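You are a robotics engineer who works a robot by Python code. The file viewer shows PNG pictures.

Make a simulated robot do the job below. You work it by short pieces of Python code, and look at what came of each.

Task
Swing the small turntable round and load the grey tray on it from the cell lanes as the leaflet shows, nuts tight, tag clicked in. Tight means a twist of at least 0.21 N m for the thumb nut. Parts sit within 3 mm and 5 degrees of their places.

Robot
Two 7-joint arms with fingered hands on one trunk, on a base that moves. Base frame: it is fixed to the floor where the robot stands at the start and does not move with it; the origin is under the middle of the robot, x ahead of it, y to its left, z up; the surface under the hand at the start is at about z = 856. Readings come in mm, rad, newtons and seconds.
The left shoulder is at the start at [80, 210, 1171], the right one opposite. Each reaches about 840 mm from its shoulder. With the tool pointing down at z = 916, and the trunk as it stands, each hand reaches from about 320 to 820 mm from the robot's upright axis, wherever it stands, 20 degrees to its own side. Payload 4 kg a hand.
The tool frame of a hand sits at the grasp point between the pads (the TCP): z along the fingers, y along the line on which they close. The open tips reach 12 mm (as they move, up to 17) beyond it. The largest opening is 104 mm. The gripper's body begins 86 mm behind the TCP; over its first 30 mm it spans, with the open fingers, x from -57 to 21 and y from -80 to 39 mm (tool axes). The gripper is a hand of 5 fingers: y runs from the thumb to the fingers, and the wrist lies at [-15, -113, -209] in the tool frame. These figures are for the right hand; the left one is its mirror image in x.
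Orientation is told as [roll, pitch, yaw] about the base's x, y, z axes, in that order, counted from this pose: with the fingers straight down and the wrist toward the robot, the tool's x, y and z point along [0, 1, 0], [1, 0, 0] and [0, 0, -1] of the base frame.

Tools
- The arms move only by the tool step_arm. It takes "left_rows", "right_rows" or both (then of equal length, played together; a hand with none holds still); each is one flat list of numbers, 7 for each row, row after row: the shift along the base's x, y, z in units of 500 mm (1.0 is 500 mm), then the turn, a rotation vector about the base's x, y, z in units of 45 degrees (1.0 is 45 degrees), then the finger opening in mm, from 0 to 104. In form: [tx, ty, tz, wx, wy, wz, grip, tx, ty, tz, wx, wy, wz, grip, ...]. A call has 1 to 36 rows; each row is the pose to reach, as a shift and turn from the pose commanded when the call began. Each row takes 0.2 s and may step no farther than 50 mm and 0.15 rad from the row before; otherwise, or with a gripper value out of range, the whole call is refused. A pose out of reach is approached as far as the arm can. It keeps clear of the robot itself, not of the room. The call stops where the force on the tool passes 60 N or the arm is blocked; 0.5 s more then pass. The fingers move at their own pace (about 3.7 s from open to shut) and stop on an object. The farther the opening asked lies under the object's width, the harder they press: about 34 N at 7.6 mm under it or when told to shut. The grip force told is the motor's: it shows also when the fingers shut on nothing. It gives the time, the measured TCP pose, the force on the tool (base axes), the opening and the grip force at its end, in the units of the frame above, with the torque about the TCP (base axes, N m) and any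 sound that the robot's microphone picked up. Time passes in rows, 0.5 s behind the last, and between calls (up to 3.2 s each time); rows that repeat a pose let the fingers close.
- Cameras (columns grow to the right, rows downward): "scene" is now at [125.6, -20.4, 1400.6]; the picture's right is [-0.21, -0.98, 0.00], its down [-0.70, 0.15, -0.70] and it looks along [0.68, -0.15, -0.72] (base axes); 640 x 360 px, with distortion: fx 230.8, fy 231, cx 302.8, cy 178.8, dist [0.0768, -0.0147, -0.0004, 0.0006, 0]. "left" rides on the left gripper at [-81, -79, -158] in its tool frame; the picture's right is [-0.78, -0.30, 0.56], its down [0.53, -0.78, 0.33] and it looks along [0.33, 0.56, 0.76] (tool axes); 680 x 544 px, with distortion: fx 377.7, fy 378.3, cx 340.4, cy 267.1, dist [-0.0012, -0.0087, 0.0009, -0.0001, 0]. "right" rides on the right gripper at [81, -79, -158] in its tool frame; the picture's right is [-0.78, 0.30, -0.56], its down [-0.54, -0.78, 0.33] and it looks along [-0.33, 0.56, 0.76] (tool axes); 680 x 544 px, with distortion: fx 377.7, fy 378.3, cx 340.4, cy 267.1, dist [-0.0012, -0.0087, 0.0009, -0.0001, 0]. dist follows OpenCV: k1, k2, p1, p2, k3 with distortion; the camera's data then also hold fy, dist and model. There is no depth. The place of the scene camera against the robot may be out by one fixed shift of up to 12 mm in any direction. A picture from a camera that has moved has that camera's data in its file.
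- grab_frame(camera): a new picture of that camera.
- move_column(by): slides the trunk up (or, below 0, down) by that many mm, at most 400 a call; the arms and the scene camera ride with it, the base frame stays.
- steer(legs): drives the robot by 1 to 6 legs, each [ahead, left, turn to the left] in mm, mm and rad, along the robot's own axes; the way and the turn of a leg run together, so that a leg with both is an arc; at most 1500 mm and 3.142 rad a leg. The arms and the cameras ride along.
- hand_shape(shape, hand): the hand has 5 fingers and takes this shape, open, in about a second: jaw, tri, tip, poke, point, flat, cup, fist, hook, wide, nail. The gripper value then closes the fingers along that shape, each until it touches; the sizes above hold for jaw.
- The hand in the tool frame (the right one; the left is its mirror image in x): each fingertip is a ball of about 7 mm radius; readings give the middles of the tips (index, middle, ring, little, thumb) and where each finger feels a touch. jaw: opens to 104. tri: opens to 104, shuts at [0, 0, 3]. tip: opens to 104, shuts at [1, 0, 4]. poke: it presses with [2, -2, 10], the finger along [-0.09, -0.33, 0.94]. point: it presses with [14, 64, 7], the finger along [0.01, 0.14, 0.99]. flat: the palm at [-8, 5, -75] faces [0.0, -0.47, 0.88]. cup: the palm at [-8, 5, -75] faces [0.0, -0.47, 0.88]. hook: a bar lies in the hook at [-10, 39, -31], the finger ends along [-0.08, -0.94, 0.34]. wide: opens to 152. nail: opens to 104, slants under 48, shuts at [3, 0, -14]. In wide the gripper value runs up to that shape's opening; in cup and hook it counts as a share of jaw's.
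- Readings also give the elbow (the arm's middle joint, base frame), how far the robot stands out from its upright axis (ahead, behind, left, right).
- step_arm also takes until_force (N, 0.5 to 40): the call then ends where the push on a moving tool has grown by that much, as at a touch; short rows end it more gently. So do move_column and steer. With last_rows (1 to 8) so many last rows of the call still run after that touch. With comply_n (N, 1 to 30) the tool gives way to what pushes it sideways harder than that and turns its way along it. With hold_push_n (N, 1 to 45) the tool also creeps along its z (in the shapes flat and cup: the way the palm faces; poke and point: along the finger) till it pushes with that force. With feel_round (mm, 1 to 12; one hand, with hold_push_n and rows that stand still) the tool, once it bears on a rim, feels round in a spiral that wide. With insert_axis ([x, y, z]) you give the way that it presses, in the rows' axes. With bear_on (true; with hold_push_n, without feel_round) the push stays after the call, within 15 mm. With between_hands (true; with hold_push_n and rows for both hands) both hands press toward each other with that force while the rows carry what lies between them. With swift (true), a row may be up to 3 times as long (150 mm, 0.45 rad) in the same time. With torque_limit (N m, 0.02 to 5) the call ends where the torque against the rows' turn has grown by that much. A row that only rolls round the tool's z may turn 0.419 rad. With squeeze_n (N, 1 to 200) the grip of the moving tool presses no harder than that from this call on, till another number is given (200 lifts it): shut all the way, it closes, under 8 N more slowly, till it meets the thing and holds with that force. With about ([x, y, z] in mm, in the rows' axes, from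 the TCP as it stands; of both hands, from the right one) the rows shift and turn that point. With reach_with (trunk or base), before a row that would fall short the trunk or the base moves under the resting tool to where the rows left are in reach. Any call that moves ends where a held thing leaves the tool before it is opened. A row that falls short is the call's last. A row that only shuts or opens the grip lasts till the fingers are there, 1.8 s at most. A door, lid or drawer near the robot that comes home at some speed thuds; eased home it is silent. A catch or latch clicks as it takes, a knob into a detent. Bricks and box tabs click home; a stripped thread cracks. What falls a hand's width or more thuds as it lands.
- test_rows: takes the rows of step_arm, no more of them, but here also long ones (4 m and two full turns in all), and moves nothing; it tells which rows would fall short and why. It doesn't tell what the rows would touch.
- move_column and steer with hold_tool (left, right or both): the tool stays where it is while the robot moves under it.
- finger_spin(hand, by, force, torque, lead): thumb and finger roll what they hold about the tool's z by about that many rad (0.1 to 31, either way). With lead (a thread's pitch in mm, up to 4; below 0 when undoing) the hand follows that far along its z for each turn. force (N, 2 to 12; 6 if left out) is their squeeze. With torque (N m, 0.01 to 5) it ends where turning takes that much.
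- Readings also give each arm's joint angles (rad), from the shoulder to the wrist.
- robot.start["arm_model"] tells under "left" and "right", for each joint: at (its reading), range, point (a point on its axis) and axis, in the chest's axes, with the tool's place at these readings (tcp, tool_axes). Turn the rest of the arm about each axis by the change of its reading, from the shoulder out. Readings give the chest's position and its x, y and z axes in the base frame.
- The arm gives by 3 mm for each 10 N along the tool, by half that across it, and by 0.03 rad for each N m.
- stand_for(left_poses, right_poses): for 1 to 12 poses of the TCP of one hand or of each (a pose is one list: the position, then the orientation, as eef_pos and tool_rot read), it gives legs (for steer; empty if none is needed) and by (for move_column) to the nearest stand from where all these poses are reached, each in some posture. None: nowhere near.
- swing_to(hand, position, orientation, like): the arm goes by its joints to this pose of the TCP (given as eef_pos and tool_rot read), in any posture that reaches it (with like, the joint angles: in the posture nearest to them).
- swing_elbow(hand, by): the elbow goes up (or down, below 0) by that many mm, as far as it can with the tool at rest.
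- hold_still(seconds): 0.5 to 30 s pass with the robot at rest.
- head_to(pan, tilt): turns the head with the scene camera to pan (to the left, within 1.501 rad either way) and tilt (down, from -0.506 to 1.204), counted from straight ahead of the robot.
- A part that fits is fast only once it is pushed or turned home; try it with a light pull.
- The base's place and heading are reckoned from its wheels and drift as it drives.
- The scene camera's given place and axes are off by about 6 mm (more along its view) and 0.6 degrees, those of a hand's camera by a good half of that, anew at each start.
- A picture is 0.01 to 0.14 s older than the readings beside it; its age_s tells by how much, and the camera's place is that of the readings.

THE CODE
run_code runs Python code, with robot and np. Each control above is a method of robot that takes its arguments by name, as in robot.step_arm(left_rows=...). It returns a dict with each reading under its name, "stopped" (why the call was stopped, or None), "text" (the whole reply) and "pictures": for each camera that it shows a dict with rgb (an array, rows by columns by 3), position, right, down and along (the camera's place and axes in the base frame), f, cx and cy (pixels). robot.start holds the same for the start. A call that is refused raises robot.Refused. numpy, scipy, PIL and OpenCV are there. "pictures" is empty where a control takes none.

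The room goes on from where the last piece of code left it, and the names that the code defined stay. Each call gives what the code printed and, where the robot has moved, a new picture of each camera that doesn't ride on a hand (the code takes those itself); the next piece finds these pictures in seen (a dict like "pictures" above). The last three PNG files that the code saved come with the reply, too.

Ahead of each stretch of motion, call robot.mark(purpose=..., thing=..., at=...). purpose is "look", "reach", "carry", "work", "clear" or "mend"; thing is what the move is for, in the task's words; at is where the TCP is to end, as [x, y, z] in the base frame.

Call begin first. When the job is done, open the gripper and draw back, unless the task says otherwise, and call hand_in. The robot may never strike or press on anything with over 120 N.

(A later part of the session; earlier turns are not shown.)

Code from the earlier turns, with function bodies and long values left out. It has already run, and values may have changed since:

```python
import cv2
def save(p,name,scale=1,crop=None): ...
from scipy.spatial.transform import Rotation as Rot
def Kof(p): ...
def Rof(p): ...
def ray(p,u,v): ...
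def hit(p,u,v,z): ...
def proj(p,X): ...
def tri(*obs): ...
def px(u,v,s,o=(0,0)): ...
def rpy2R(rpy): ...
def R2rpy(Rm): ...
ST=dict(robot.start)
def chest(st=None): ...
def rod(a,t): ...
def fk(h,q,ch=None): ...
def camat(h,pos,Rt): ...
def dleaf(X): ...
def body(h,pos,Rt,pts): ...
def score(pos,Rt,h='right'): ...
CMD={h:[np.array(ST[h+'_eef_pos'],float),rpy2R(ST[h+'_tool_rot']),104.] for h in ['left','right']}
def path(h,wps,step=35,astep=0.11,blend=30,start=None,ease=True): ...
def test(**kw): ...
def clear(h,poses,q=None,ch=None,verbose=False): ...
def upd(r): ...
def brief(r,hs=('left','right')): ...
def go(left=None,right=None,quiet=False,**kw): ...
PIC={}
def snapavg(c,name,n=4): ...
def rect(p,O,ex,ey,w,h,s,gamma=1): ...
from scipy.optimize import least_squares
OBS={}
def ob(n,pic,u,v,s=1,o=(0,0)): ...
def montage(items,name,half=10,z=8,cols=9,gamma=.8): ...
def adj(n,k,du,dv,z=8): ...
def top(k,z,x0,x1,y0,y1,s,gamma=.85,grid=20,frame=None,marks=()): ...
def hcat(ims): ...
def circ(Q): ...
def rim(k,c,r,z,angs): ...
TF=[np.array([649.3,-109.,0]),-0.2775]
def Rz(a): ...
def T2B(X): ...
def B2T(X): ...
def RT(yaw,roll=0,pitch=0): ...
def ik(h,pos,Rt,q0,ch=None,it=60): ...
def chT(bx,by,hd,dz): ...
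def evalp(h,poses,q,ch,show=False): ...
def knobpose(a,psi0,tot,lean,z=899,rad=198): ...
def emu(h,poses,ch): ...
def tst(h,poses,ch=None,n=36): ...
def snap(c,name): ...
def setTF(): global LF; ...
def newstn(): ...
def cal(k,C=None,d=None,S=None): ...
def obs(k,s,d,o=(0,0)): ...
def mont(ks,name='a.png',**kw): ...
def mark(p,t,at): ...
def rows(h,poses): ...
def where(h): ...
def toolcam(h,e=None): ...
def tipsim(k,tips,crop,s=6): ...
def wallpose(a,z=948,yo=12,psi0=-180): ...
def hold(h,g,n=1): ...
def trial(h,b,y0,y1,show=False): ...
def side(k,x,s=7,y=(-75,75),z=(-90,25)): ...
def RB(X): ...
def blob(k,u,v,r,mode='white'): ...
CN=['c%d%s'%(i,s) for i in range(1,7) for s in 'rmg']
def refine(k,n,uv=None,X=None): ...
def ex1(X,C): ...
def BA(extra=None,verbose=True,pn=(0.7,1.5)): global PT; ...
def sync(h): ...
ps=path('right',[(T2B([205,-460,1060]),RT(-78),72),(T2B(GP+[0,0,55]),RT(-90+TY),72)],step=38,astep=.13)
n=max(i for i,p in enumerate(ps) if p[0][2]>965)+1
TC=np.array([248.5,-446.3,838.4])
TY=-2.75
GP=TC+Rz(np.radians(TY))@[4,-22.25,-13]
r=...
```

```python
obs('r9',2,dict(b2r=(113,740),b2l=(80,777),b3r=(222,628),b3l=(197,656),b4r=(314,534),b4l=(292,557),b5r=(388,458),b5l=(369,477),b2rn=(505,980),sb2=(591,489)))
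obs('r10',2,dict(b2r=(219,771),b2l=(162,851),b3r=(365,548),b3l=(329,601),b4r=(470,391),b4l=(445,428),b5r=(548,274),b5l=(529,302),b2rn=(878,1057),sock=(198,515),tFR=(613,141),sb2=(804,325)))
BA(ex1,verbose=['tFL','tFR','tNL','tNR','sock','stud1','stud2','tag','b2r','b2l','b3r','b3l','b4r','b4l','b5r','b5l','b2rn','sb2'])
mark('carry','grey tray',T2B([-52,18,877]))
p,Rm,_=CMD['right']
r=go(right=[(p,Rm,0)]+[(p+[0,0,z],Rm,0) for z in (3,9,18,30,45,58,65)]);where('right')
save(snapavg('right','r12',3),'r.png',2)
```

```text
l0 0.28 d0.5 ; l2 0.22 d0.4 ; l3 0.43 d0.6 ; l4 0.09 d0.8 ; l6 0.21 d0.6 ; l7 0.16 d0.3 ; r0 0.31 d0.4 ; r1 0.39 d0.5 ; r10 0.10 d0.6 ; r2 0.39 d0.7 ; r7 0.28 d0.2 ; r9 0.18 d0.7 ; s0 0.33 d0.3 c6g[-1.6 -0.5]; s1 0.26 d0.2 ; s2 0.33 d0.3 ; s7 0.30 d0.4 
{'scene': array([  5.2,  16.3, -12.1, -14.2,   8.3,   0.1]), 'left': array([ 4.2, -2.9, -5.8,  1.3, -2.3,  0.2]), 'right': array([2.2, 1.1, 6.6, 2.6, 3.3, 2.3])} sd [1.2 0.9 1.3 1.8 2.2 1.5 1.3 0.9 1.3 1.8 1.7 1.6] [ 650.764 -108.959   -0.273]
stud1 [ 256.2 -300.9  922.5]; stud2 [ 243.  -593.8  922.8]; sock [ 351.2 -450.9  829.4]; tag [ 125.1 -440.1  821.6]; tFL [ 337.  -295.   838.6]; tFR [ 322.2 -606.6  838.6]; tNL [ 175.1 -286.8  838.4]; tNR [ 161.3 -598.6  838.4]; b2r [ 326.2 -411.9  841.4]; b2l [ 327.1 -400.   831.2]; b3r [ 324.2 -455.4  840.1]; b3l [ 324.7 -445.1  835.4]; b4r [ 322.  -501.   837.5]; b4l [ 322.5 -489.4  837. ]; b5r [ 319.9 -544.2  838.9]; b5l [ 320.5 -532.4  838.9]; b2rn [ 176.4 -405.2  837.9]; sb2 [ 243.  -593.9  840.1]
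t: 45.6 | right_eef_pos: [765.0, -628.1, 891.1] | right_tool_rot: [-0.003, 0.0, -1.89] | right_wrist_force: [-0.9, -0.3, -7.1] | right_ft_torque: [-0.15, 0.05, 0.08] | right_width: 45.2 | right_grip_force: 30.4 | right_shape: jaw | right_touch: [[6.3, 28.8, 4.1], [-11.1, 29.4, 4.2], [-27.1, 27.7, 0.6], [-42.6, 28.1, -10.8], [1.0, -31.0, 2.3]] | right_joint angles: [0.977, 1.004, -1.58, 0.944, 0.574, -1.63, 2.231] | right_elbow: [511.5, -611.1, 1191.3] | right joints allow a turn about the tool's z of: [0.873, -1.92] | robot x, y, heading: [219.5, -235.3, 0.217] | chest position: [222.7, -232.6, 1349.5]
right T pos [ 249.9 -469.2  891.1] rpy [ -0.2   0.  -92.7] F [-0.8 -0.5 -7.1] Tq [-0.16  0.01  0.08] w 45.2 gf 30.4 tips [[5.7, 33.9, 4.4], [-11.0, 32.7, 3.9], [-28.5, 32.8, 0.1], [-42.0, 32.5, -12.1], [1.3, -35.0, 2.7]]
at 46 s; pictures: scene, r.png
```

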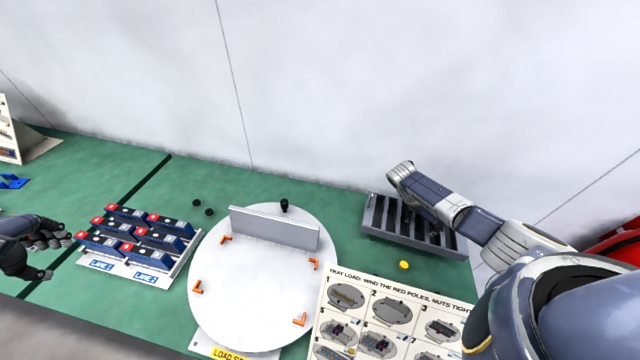

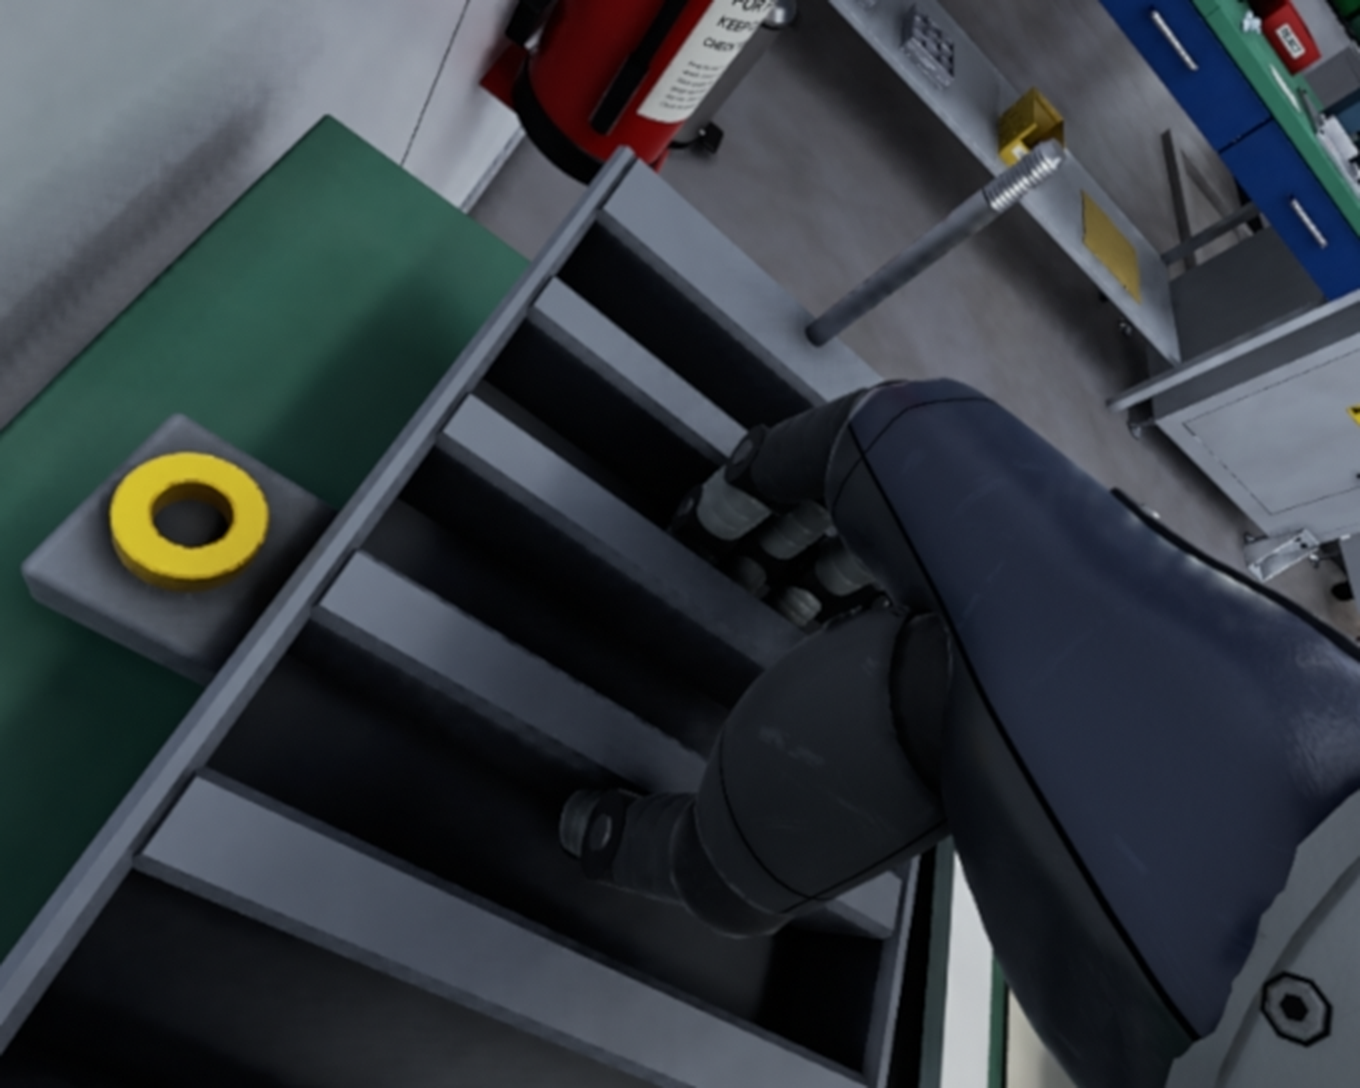

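```python
sync('right');NC=np.array([-51,-5.,0])
trayp=np.array([[x,y-22.25,z] for x in (-82,0,82,112) for y in np.linspace(-157,157,15) for z in (19,-14) if x<100 or abs(y)<25]+[[0,y-22.25,-100] for y in (-146,146)])
ps=path('right',[(T2B([215,-440,1010]),RT(-85)),(T2B([140,-200,1115]),RT(-5)),(T2B([-50,17,1100]),RT(84)),(T2B(NC+[-1,22.25,990]),RT(90)),(T2B(NC+[-1,22.25,915]),None,None,22)],step=30,astep=.115,blend=50)
lp=fk('left',ST['left_joint angles']);lb,lr=body('left',np.array(ST['left_eef_pos']),rpy2R(ST['left_tool_rot']),lp[2])
o=[]
for p,Rm,g in ps:
    X=p+trayp@Rm.T;XT=B2T(X);dw=np.linalg.norm(XT-np.c_[np.clip(XT[:,0],62+(np.clip(XT[:,2],858,967)-858)*.22,110),np.clip(XT[:,1],-153,145),np.clip(XT[:,2],858,967)],axis=1).min()
    o.append((dleaf(X).min(),415-XT[:,0].max(),dw,(np.linalg.norm(X[:,None]-lb,axis=2)-lr).min()))
print(len(ps),np.min(o,0));print(evalp('right',ps+[(T2B(NC+[-1,22.25,876]),RT(90))],ST['right_joint angles'],chest()));print(tst('right',ps+[(T2B(NC+[-1,22.25,876]),RT(90))]))
top('s7',866,-160,60,-190,180,4).save('a.png')
```

```text
39 [ 15.719  55.641  40.36  158.235]
(np.float64(22.90606471391287), np.float64(2.0000574600662044e-07), np.float64(0.11041148042431703), array([ 0.292,  1.103, -2.066,  1.425,  0.722, -0.471,  0.592]))
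every row is in reach
at 46 s; pictures: scene, a.png
```

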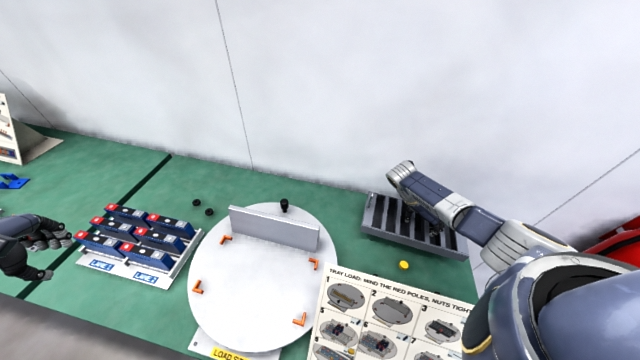

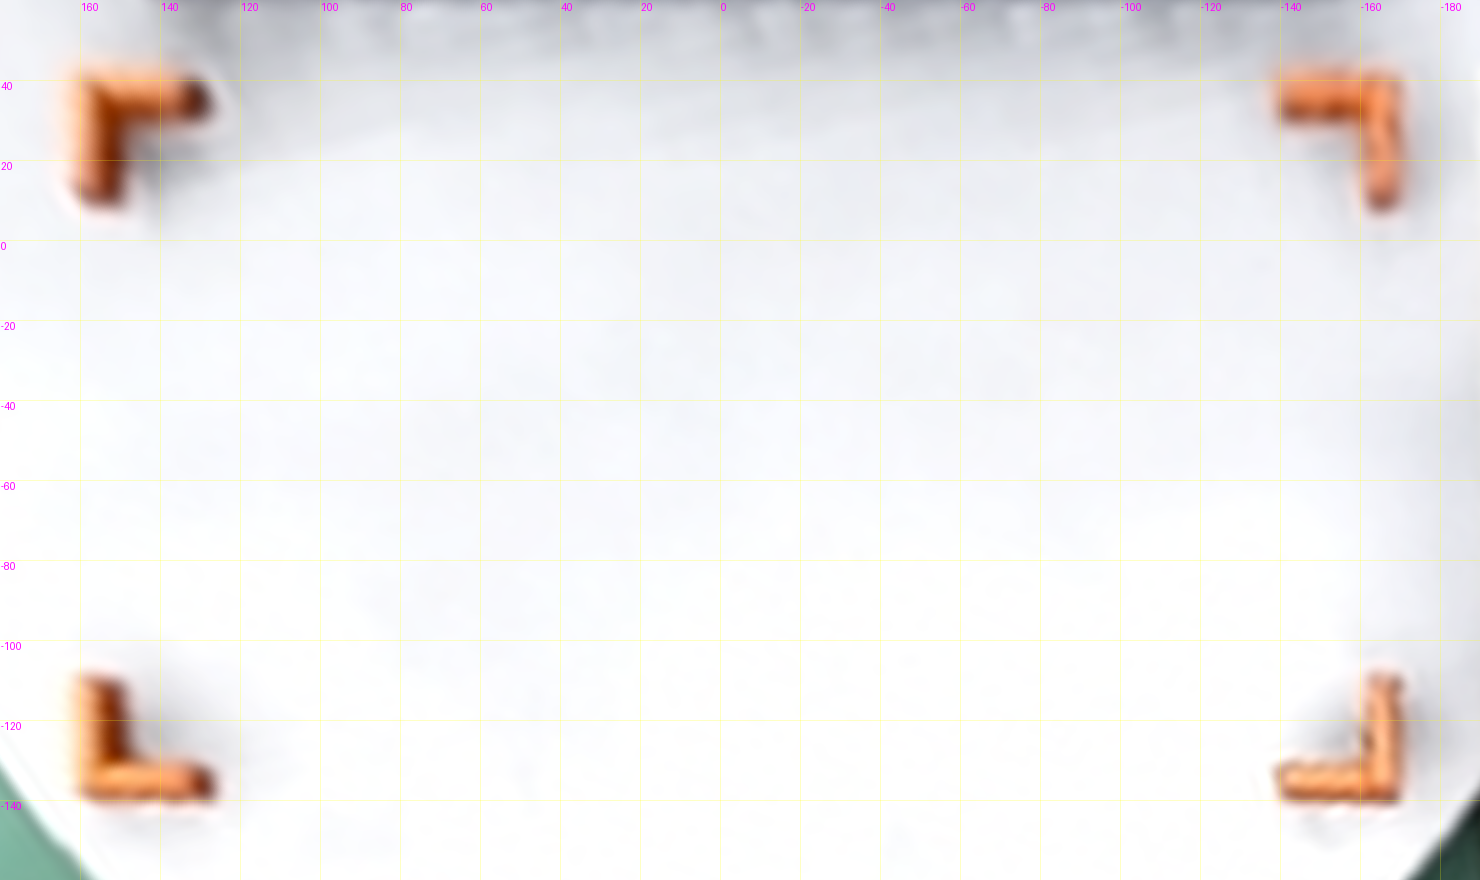

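```python
NC=np.array([-49,-4.5,0])
ps=path('right',[(T2B([218,-435,1030]),RT(-83)),(T2B([150,-195,1135]),RT(-5)),(T2B([-50,45,1105]),RT(85)),(T2B(NC+[-2,36,990]),RT(90)),(T2B(NC+[-1,22.25,912]),None,None,24)],step=33,astep=.13,blend=50)
o=[]
for p,Rm,g in ps:
    X=p+trayp@Rm.T;XT=B2T(X);dw=np.linalg.norm(XT-np.c_[np.clip(XT[:,0],62+(np.clip(XT[:,2],858,967)-858)*.22,110),np.clip(XT[:,1],-153,145),np.clip(XT[:,2],858,967)],axis=1).min()
    o.append((dleaf(X).min(),415-XT[:,0].max(),dw,(np.linalg.norm(X[:,None]-lb,axis=2)-lr).min()))
print(len(ps),np.min(o,0),np.argmin(o,0))
if np.min(o)>35 and len(ps)<=36:
    r=go(right=ps);where('right');print('elbow',B2T(ST['right_elbow']))
    for c,n in (('scene','s13'),('left','l13'),('right','r13')): snapavg(c,n,3)
    save(PIC['r13'],'r.png',2);save(PIC['l13'],'l.png',5,(480,80,680,400));save(PIC['s13'],'s.png',5,(150,160,400,360))
```

```text
35 [ 28.544  55.364  37.7   133.62 ] [34  0 34 27]
at 46 s; pictures: none, as the robot has not moved
```

```python
print(np.array(o)[:,0].round())
r=go(right=ps);where('right');print('elbow',B2T(ST['right_elbow']))
for c,n in (('scene','s13'),('left','l13'),('right','r13')): snapavg(c,n,3)
save(PIC['r13'],'r.png',2);save(PIC['l13'],'l.png',4,(480,80,680,400));save(PIC['s13'],'s.png',5,(150,160,400,360))
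```

```text
[258. 237. 211. 188. 169. 140. 114.  92.  73.  54.  41.  34.  34.  40.  46.  49.  48.  46.  44.  42.  41.  41.  44.  47.  45.  47.  47.  49.  51.  47.  50.
  41.  35.  31.  29.]
t: 53.2 | right_eef_pos: [608.1, -78.7, 911.8] | right_tool_rot: [-0.001, -0.006, 1.297] | right_wrist_force: [0.8, -0.4, -7.5] | right_ft_torque: [0.17, -0.06, -0.01] | right_width: 44.4 | right_grip_force: 29.8 | right_shape: jaw | right_touch: [[6.6, 29.6, 3.9], [-11.5, 28.7, 3.9], [-28.1, 29.3, 0.2], [-41.5, 28.7, -11.4], [0.6, -30.7, 2.9]] | right_joint angles: [0.356, 1.115, -1.976, 1.534, 0.766, -0.583, 0.508] | right_elbow: [611.3, -475.2, 1223.0] | right joints allow a turn about the tool's z of: [3.142, -0.175] | robot x, y, heading: [219.5, -235.3, 0.217] | chest position: [222.5, -230.7, 1349.3]
right T pos [-49.2  17.6 911.8] rpy [-0.1 -0.3 89.9] F [ 0.9 -0.2 -7.5] Tq [ 0.18 -0.01 -0.01] w 44.4 gf 29.8 tips [[5.7, 33.9, 4.4], [-11.0, 32.7, 3.9], [-28.1, 33.8, 0.2], [-41.9, 33.5, -12.2], [0.4, -34.8, 2.6]]
elbow [  60.669 -363.33  1223.   ]
at 53 s; pictures: scene, r.png, l.png, s.png
```

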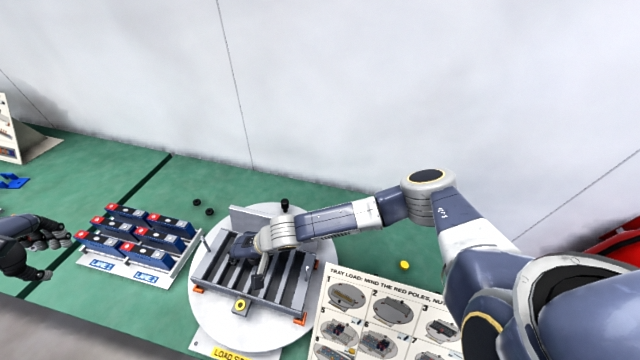

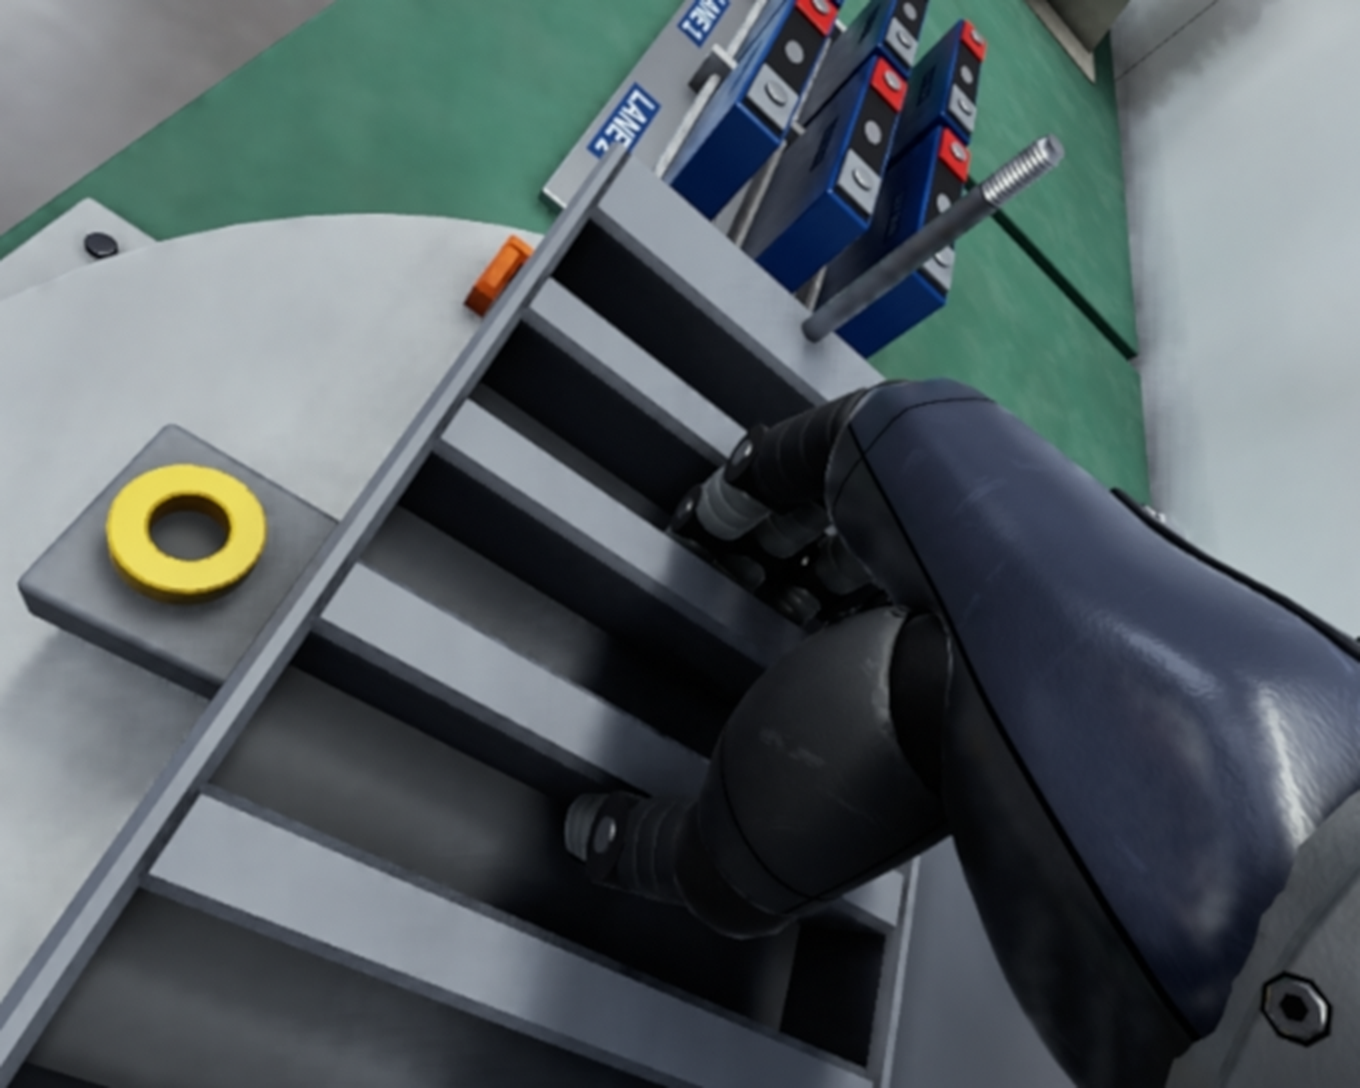

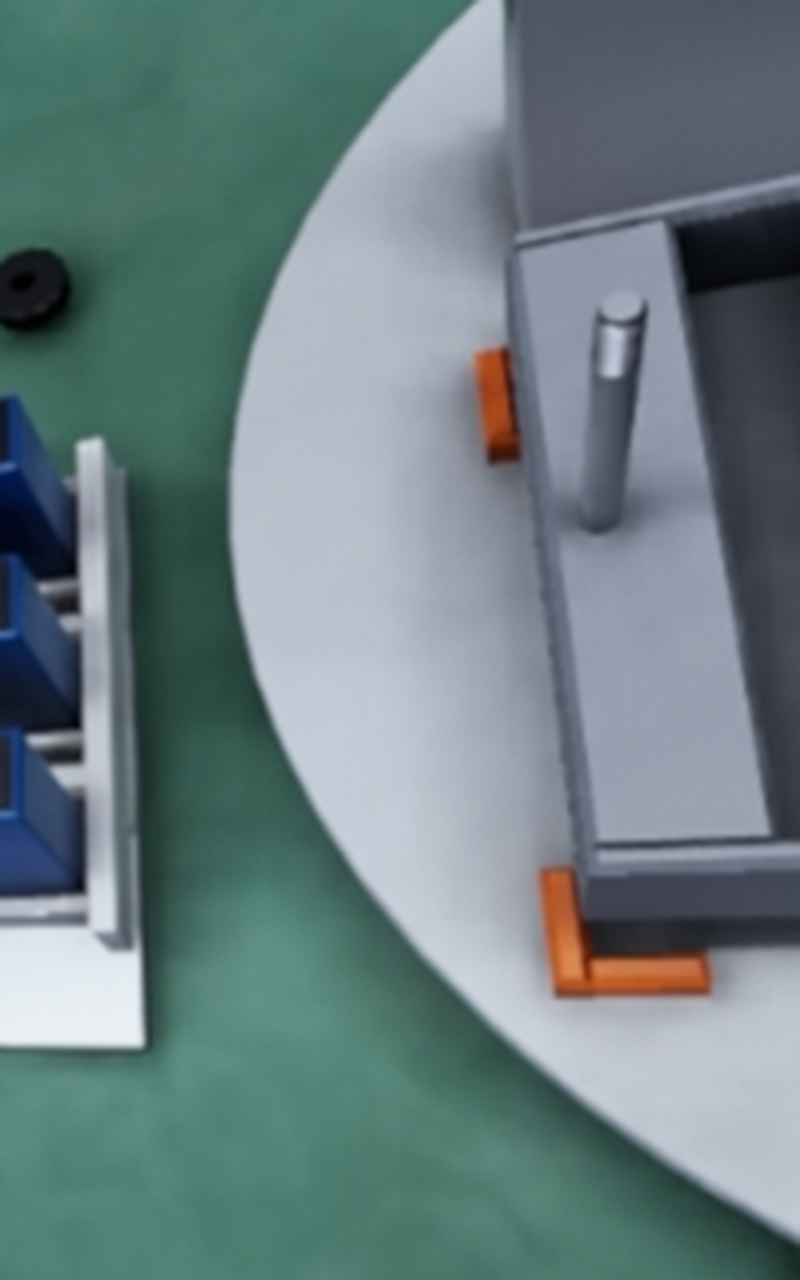

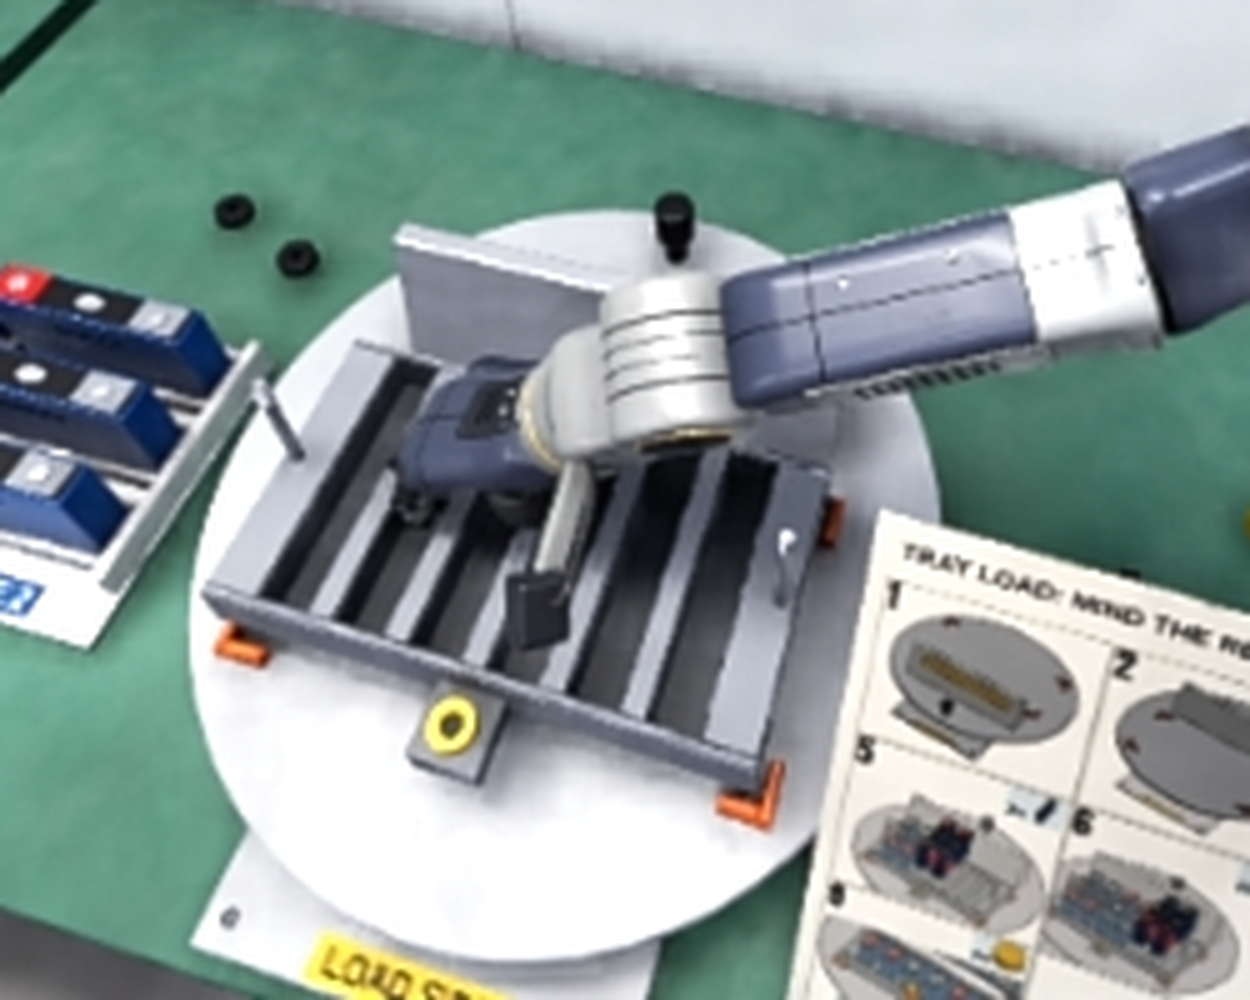

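```python
obs('r13',2,dict(scrL=(101,244),laneFR=(541,190),c4m=(794,51),c5m=(873,132),c3m=(966,76),c2m=(909,13),hNL=(622,143),hS=(1052,150),hSb=(814,331),hsock=(187,527)))
obs('l13',4,dict(hNL=(592,868),hFL=(511,236),hS=(623,304),hSb=(599,521)),(480,80))
obs('s13',5,dict(hNL=(203,590),hFL=(355,342),hS=(258,385),hsock=(451,724)),(150,160))
def carry(k0,k1,names,w=7):
    a=PIC[k0]['rgb'].mean(2).astype(np.uint8);b=PIC[k1]['rgb'].mean(2).astype(np.uint8)
    for n in names:
        if k0 not in OBS[n]: continue
        u,v=OBS[n][k0];g=np.array([u,v])+(proj(cal(k1),PT[n])-proj(cal(k0),PT[n]))[0];z=5
        def patch(im,u,v,w): W=2*w*z+1;uu,vv=np.meshgrid(u+(np.arange(W)-w*z)/z,v+(np.arange(W)-w*z)/z);return cv2.remap(im.astype(np.float32),uu.astype(np.float32),vv.astype(np.float32),cv2.INTER_CUBIC)
        m=cv2.matchTemplate(patch(b,*g,w+4),patch(a,u,v,w),cv2.TM_CCOEFF_NORMED);_,mx,_,l=cv2.minMaxLoc(m)
        if mx>.95: OBS[n][k1]=(g[0]+l[0]/z-4,g[1]+l[1]/z-4)
STAT=CN+['nut1','nut2','laneFR','laneFL','scrL','lfTL','tag','tabFR','WTLx']
carry('l7','l13',STAT);carry('s7','s13',STAT)
BA(ex1,verbose=['hNL','hFL','hS','hSb','hsock','nFL','nNL','scrL'])
c=cal('s13');z=(PT['hNL'][2]+PT['hFL'][2])/2
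print(hit(c,*px(757,778,5,(150,160)),z-2),hit(c,*px(832,472,5,(150,160)),z-2))
hcat([top('l7',866,-160,60,110,190,4,grid=10),top('l13',z,-160,60,110,190,4,grid=10),top('s7',866,-160,60,110,190,4,grid=10),top('s13',z,-160,60,110,190,4,grid=10),top('s7',866,-160,60,-190,-110,4,grid=10),top('s13',z-2,-160,60,-190,-110,4,grid=10)]).save('a.png')
```

```text
l0 0.30 d0.4 ; l13 0.28 d0.6 hSb[-0.  -1.3]; l2 0.23 d0.3 ; l3 0.43 d0.6 ; l4 0.10 d0.9 ; l6 0.24 d0.7 ; l7 0.13 d0.7 ; r0 0.32 d0.4 ; r1 0.39 d0.4 ; r10 0.10 d0.7 ; r13 0.26 d1.0 ; r2 0.40 d0.8 ; r7 0.29 d0.4 ; r9 0.19 d0.8 ; s0 0.33 d0.3 c6g[-1.6 -0.5]; s1 0.27 d0.2 ; s13 0.27 d0.2 ; s2 0.33 d0.3 ; s7 0.29 d0.4 
{'scene': array([  5.4,  15.5, -11.7, -15.3,   8.2,  -0.4]), 'left': array([ 4.6, -3.1, -5.5,  0.1, -2. , -0.1]), 'right': array([2.6, 0.2, 7.3, 1.9, 2.8, 1.7])} sd [1.1 0.8 1.2 1.5 1.9 1.3 1.1 0.8 1.2 1.6 1.3 1.4] [ 650.623 -109.866   -0.273]
scrL [-239.8  100.3  810.7]; nFL [ 38.8 157.8 866.6]; nNL [-135.4  159.8  856.1]; hNL [-126.4  152.4  929.5]; hS [ -46.6  140.2 1012.8]; hSb [-46.9 142.7 930.8]; hsock [-149.6   -5.   919.4]; hFL [ 32.  151.2 929.4]
[-133.233 -161.186  927.452] [  27.558 -161.511  927.452]
at 53 s; pictures: a.png
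```

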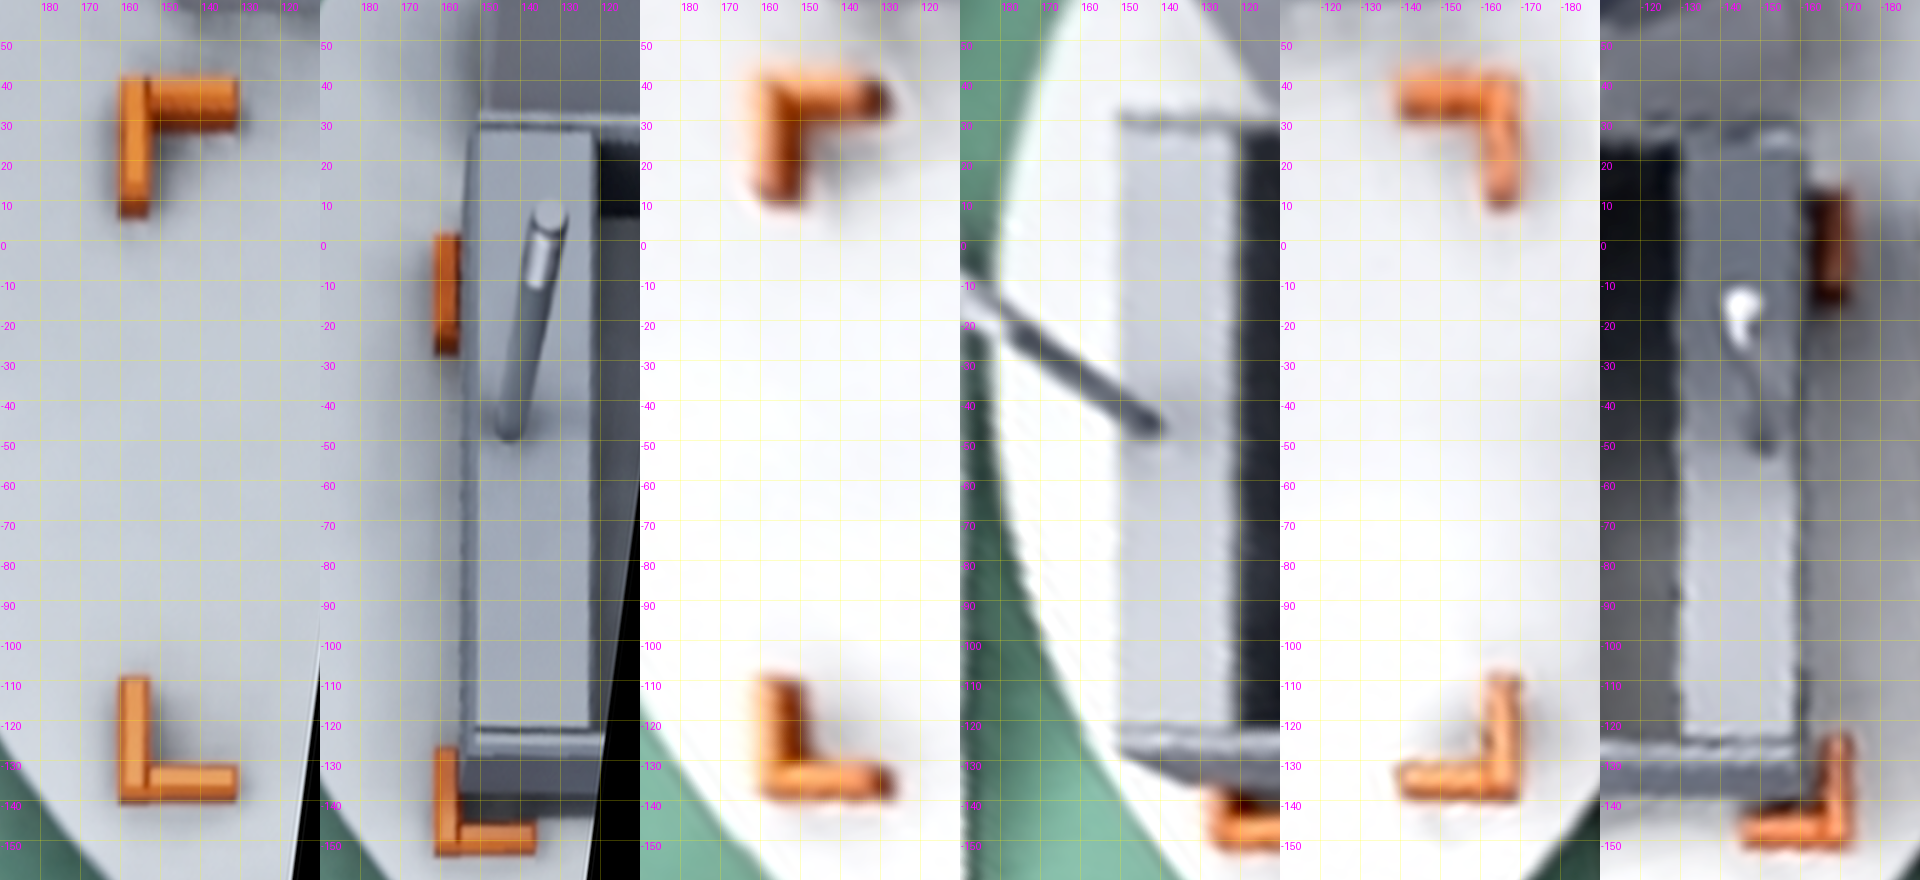

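```python
p=B2T(CMD['right'][0]);Rn=Rz(TF[1])@Rot.from_euler('xz',[-.5,.6],degrees=True).as_matrix()@Rz(-TF[1])@CMD['right'][1]
r=go(right=path('right',[(T2B([p[0],p[1],896]),Rn),(T2B([p[0],p[1],866]),)],step=4,ease=False,blend=0),until_force=9);where('right')
for c,n in (('scene','s14'),('left','l14'),('right','r14')): snapavg(c,n,3)
save(PIC['l14'],'l.png',4,(480,80,680,400));save(PIC['s14'],'s.png',5,(150,160,400,360))
```

```text
STOPPED stopped in row 9 (right hand): the force on the tool changed by as much as was asked; the commanded pose now lies on the row's line, as far along as the tool got
t: 55.4 | right_eef_pos: [606.4, -77.5, 886.2] | right_tool_rot: [-0.002, 0.009, 1.305] | right_wrist_force: [-0.6, -1.1, -7.3] | right_ft_torque: [0.1, -0.03, -0.01] | right_width: 44.4 | right_grip_force: 29.8 | right_shape: jaw | right_touch: [[6.2, 28.0, 3.5], [-11.1, 28.3, 4.1], [-27.4, 27.6, 0.1], [-43.7, 26.6, -11.7], [0.5, -32.0, 3.0]] | right_joint angles: [0.332, 1.068, -1.991, 1.459, 0.763, -0.548, 0.475] | right_elbow: [604.5, -464.6, 1210.0] | right joints allow a turn about the tool's z of: [3.316, -0.175] | robot x, y, heading: [219.5, -235.3, 0.217] | chest position: [222.6, -231.2, 1349.2] | stopped in row 9 (right hand): the force on the tool changed by as much as was asked; the commanded pose now lies on the row's line, as far along as the tool got
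right T pos [-51.3  19.2 886.2] rpy [-0.1  0.5 90.4] F [-0.3 -1.2 -7.3] Tq [ 0.1  -0.   -0.01] w 44.4 gf 29.8 tips [[5.8, 32.2, 4.5], [-11.3, 31.9, 4.5], [-27.0, 33.0, 0.7], [-43.2, 31.3, -13.3], [-0.3, -35.5, 2.4]]
at 55 s; pictures: scene, l.png, s.png
```

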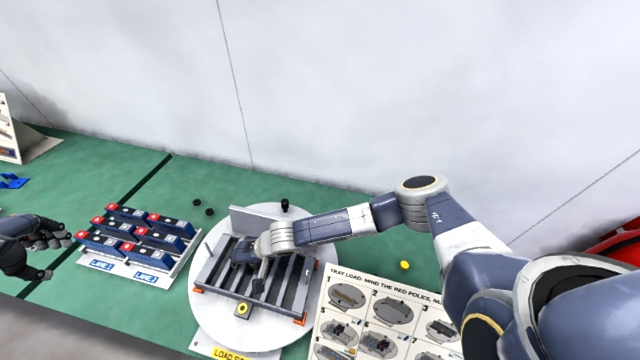

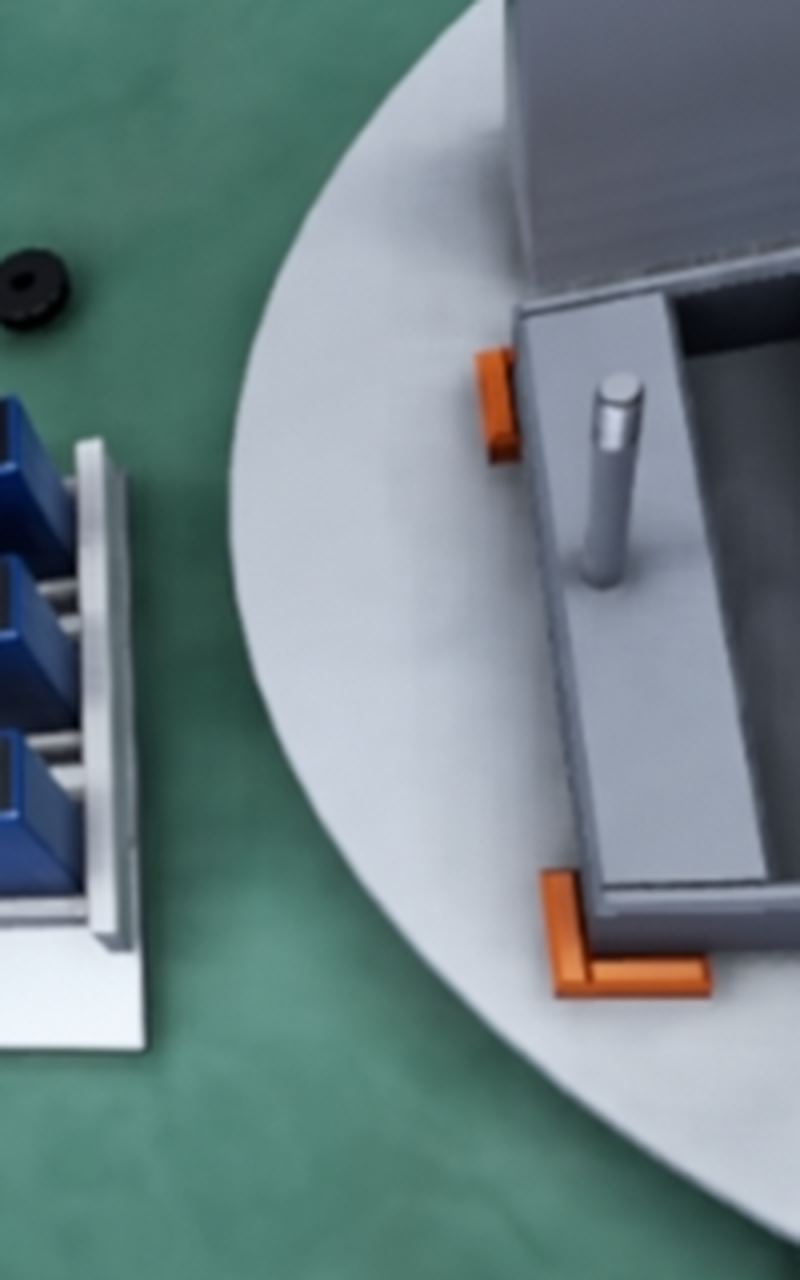

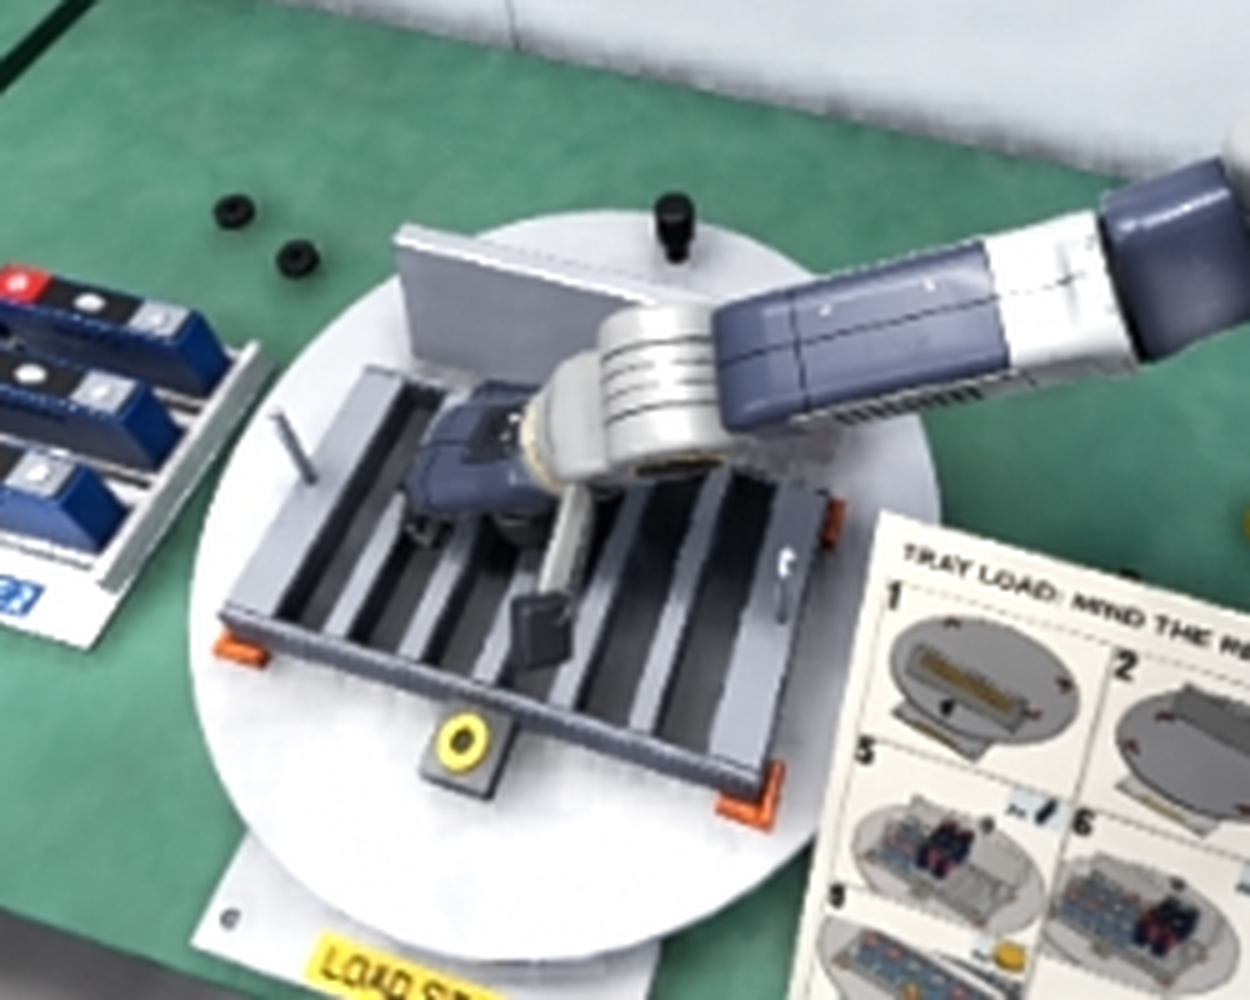

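```python
for k in ('l14','s14','r14'): PIC[k]['d']=PIC[k[0]+'13']['d']
carry('l7','l14',STAT);carry('s7','s14',STAT)
def fitpic(k,pn=(0.8,1.5)):
    ns=[n for n in OBS if k in OBS[n] and n in PT];X=np.array([PT[n] for n in ns]);uv=np.array([OBS[n][k] for n in ns])
    s=least_squares(lambda d:np.r_[(proj(cal(k,d=d),X)-uv).ravel()/.4,d/np.repeat(pn,3)],np.zeros(6),loss='soft_l1',f_scale=2);PIC[k]['d']=s.x;print(k,len(ns),s.x.round(1),'rms',np.sqrt(((proj(cal(k),X)-uv)**2).mean()).round(2))
fitpic('l14');fitpic('s14')
l,s=cal('l14'),cal('s14')
for n,a,b in (('NL',(598,909),(219,612)),('FL',(518,308),(367,367)),('S',(621,386),(275,414))): print(n,tri((l,*px(*a,4,(480,80))),(s,*px(*b,5,(150,160)))))
z=902
hcat([top('l7',866,-160,60,110,190,4,grid=10),top('l14',z,-160,60,110,190,4,grid=10),top('l14',z-32,-160,60,110,190,4,grid=10),top('s14',z,-160,60,110,190,4,grid=10),top('s7',866,-160,60,-190,-110,4,grid=10),top('s14',z,-160,60,-190,-110,4,grid=10)]).save('a.png')
save(PIC['r14'],'r.png',2)
```

```text
l14 18 [ 0.3  0.5  0.8 -1.2  0.1  0.2] rms 0.16
s14 22 [-0.4  0.   0.  -0.5 -0.2  0.9] rms 0.25
NL (array([-127.336,  151.203,  898.783]), array([0.227, 0.227]))
FL (array([ 31.02 , 150.407, 898.04 ]), array([0.731, 0.731]))
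S (array([-46.889, 139.738, 983.722]), array([0.946, 0.946]))
at 55 s; pictures: a.png, r.png
```

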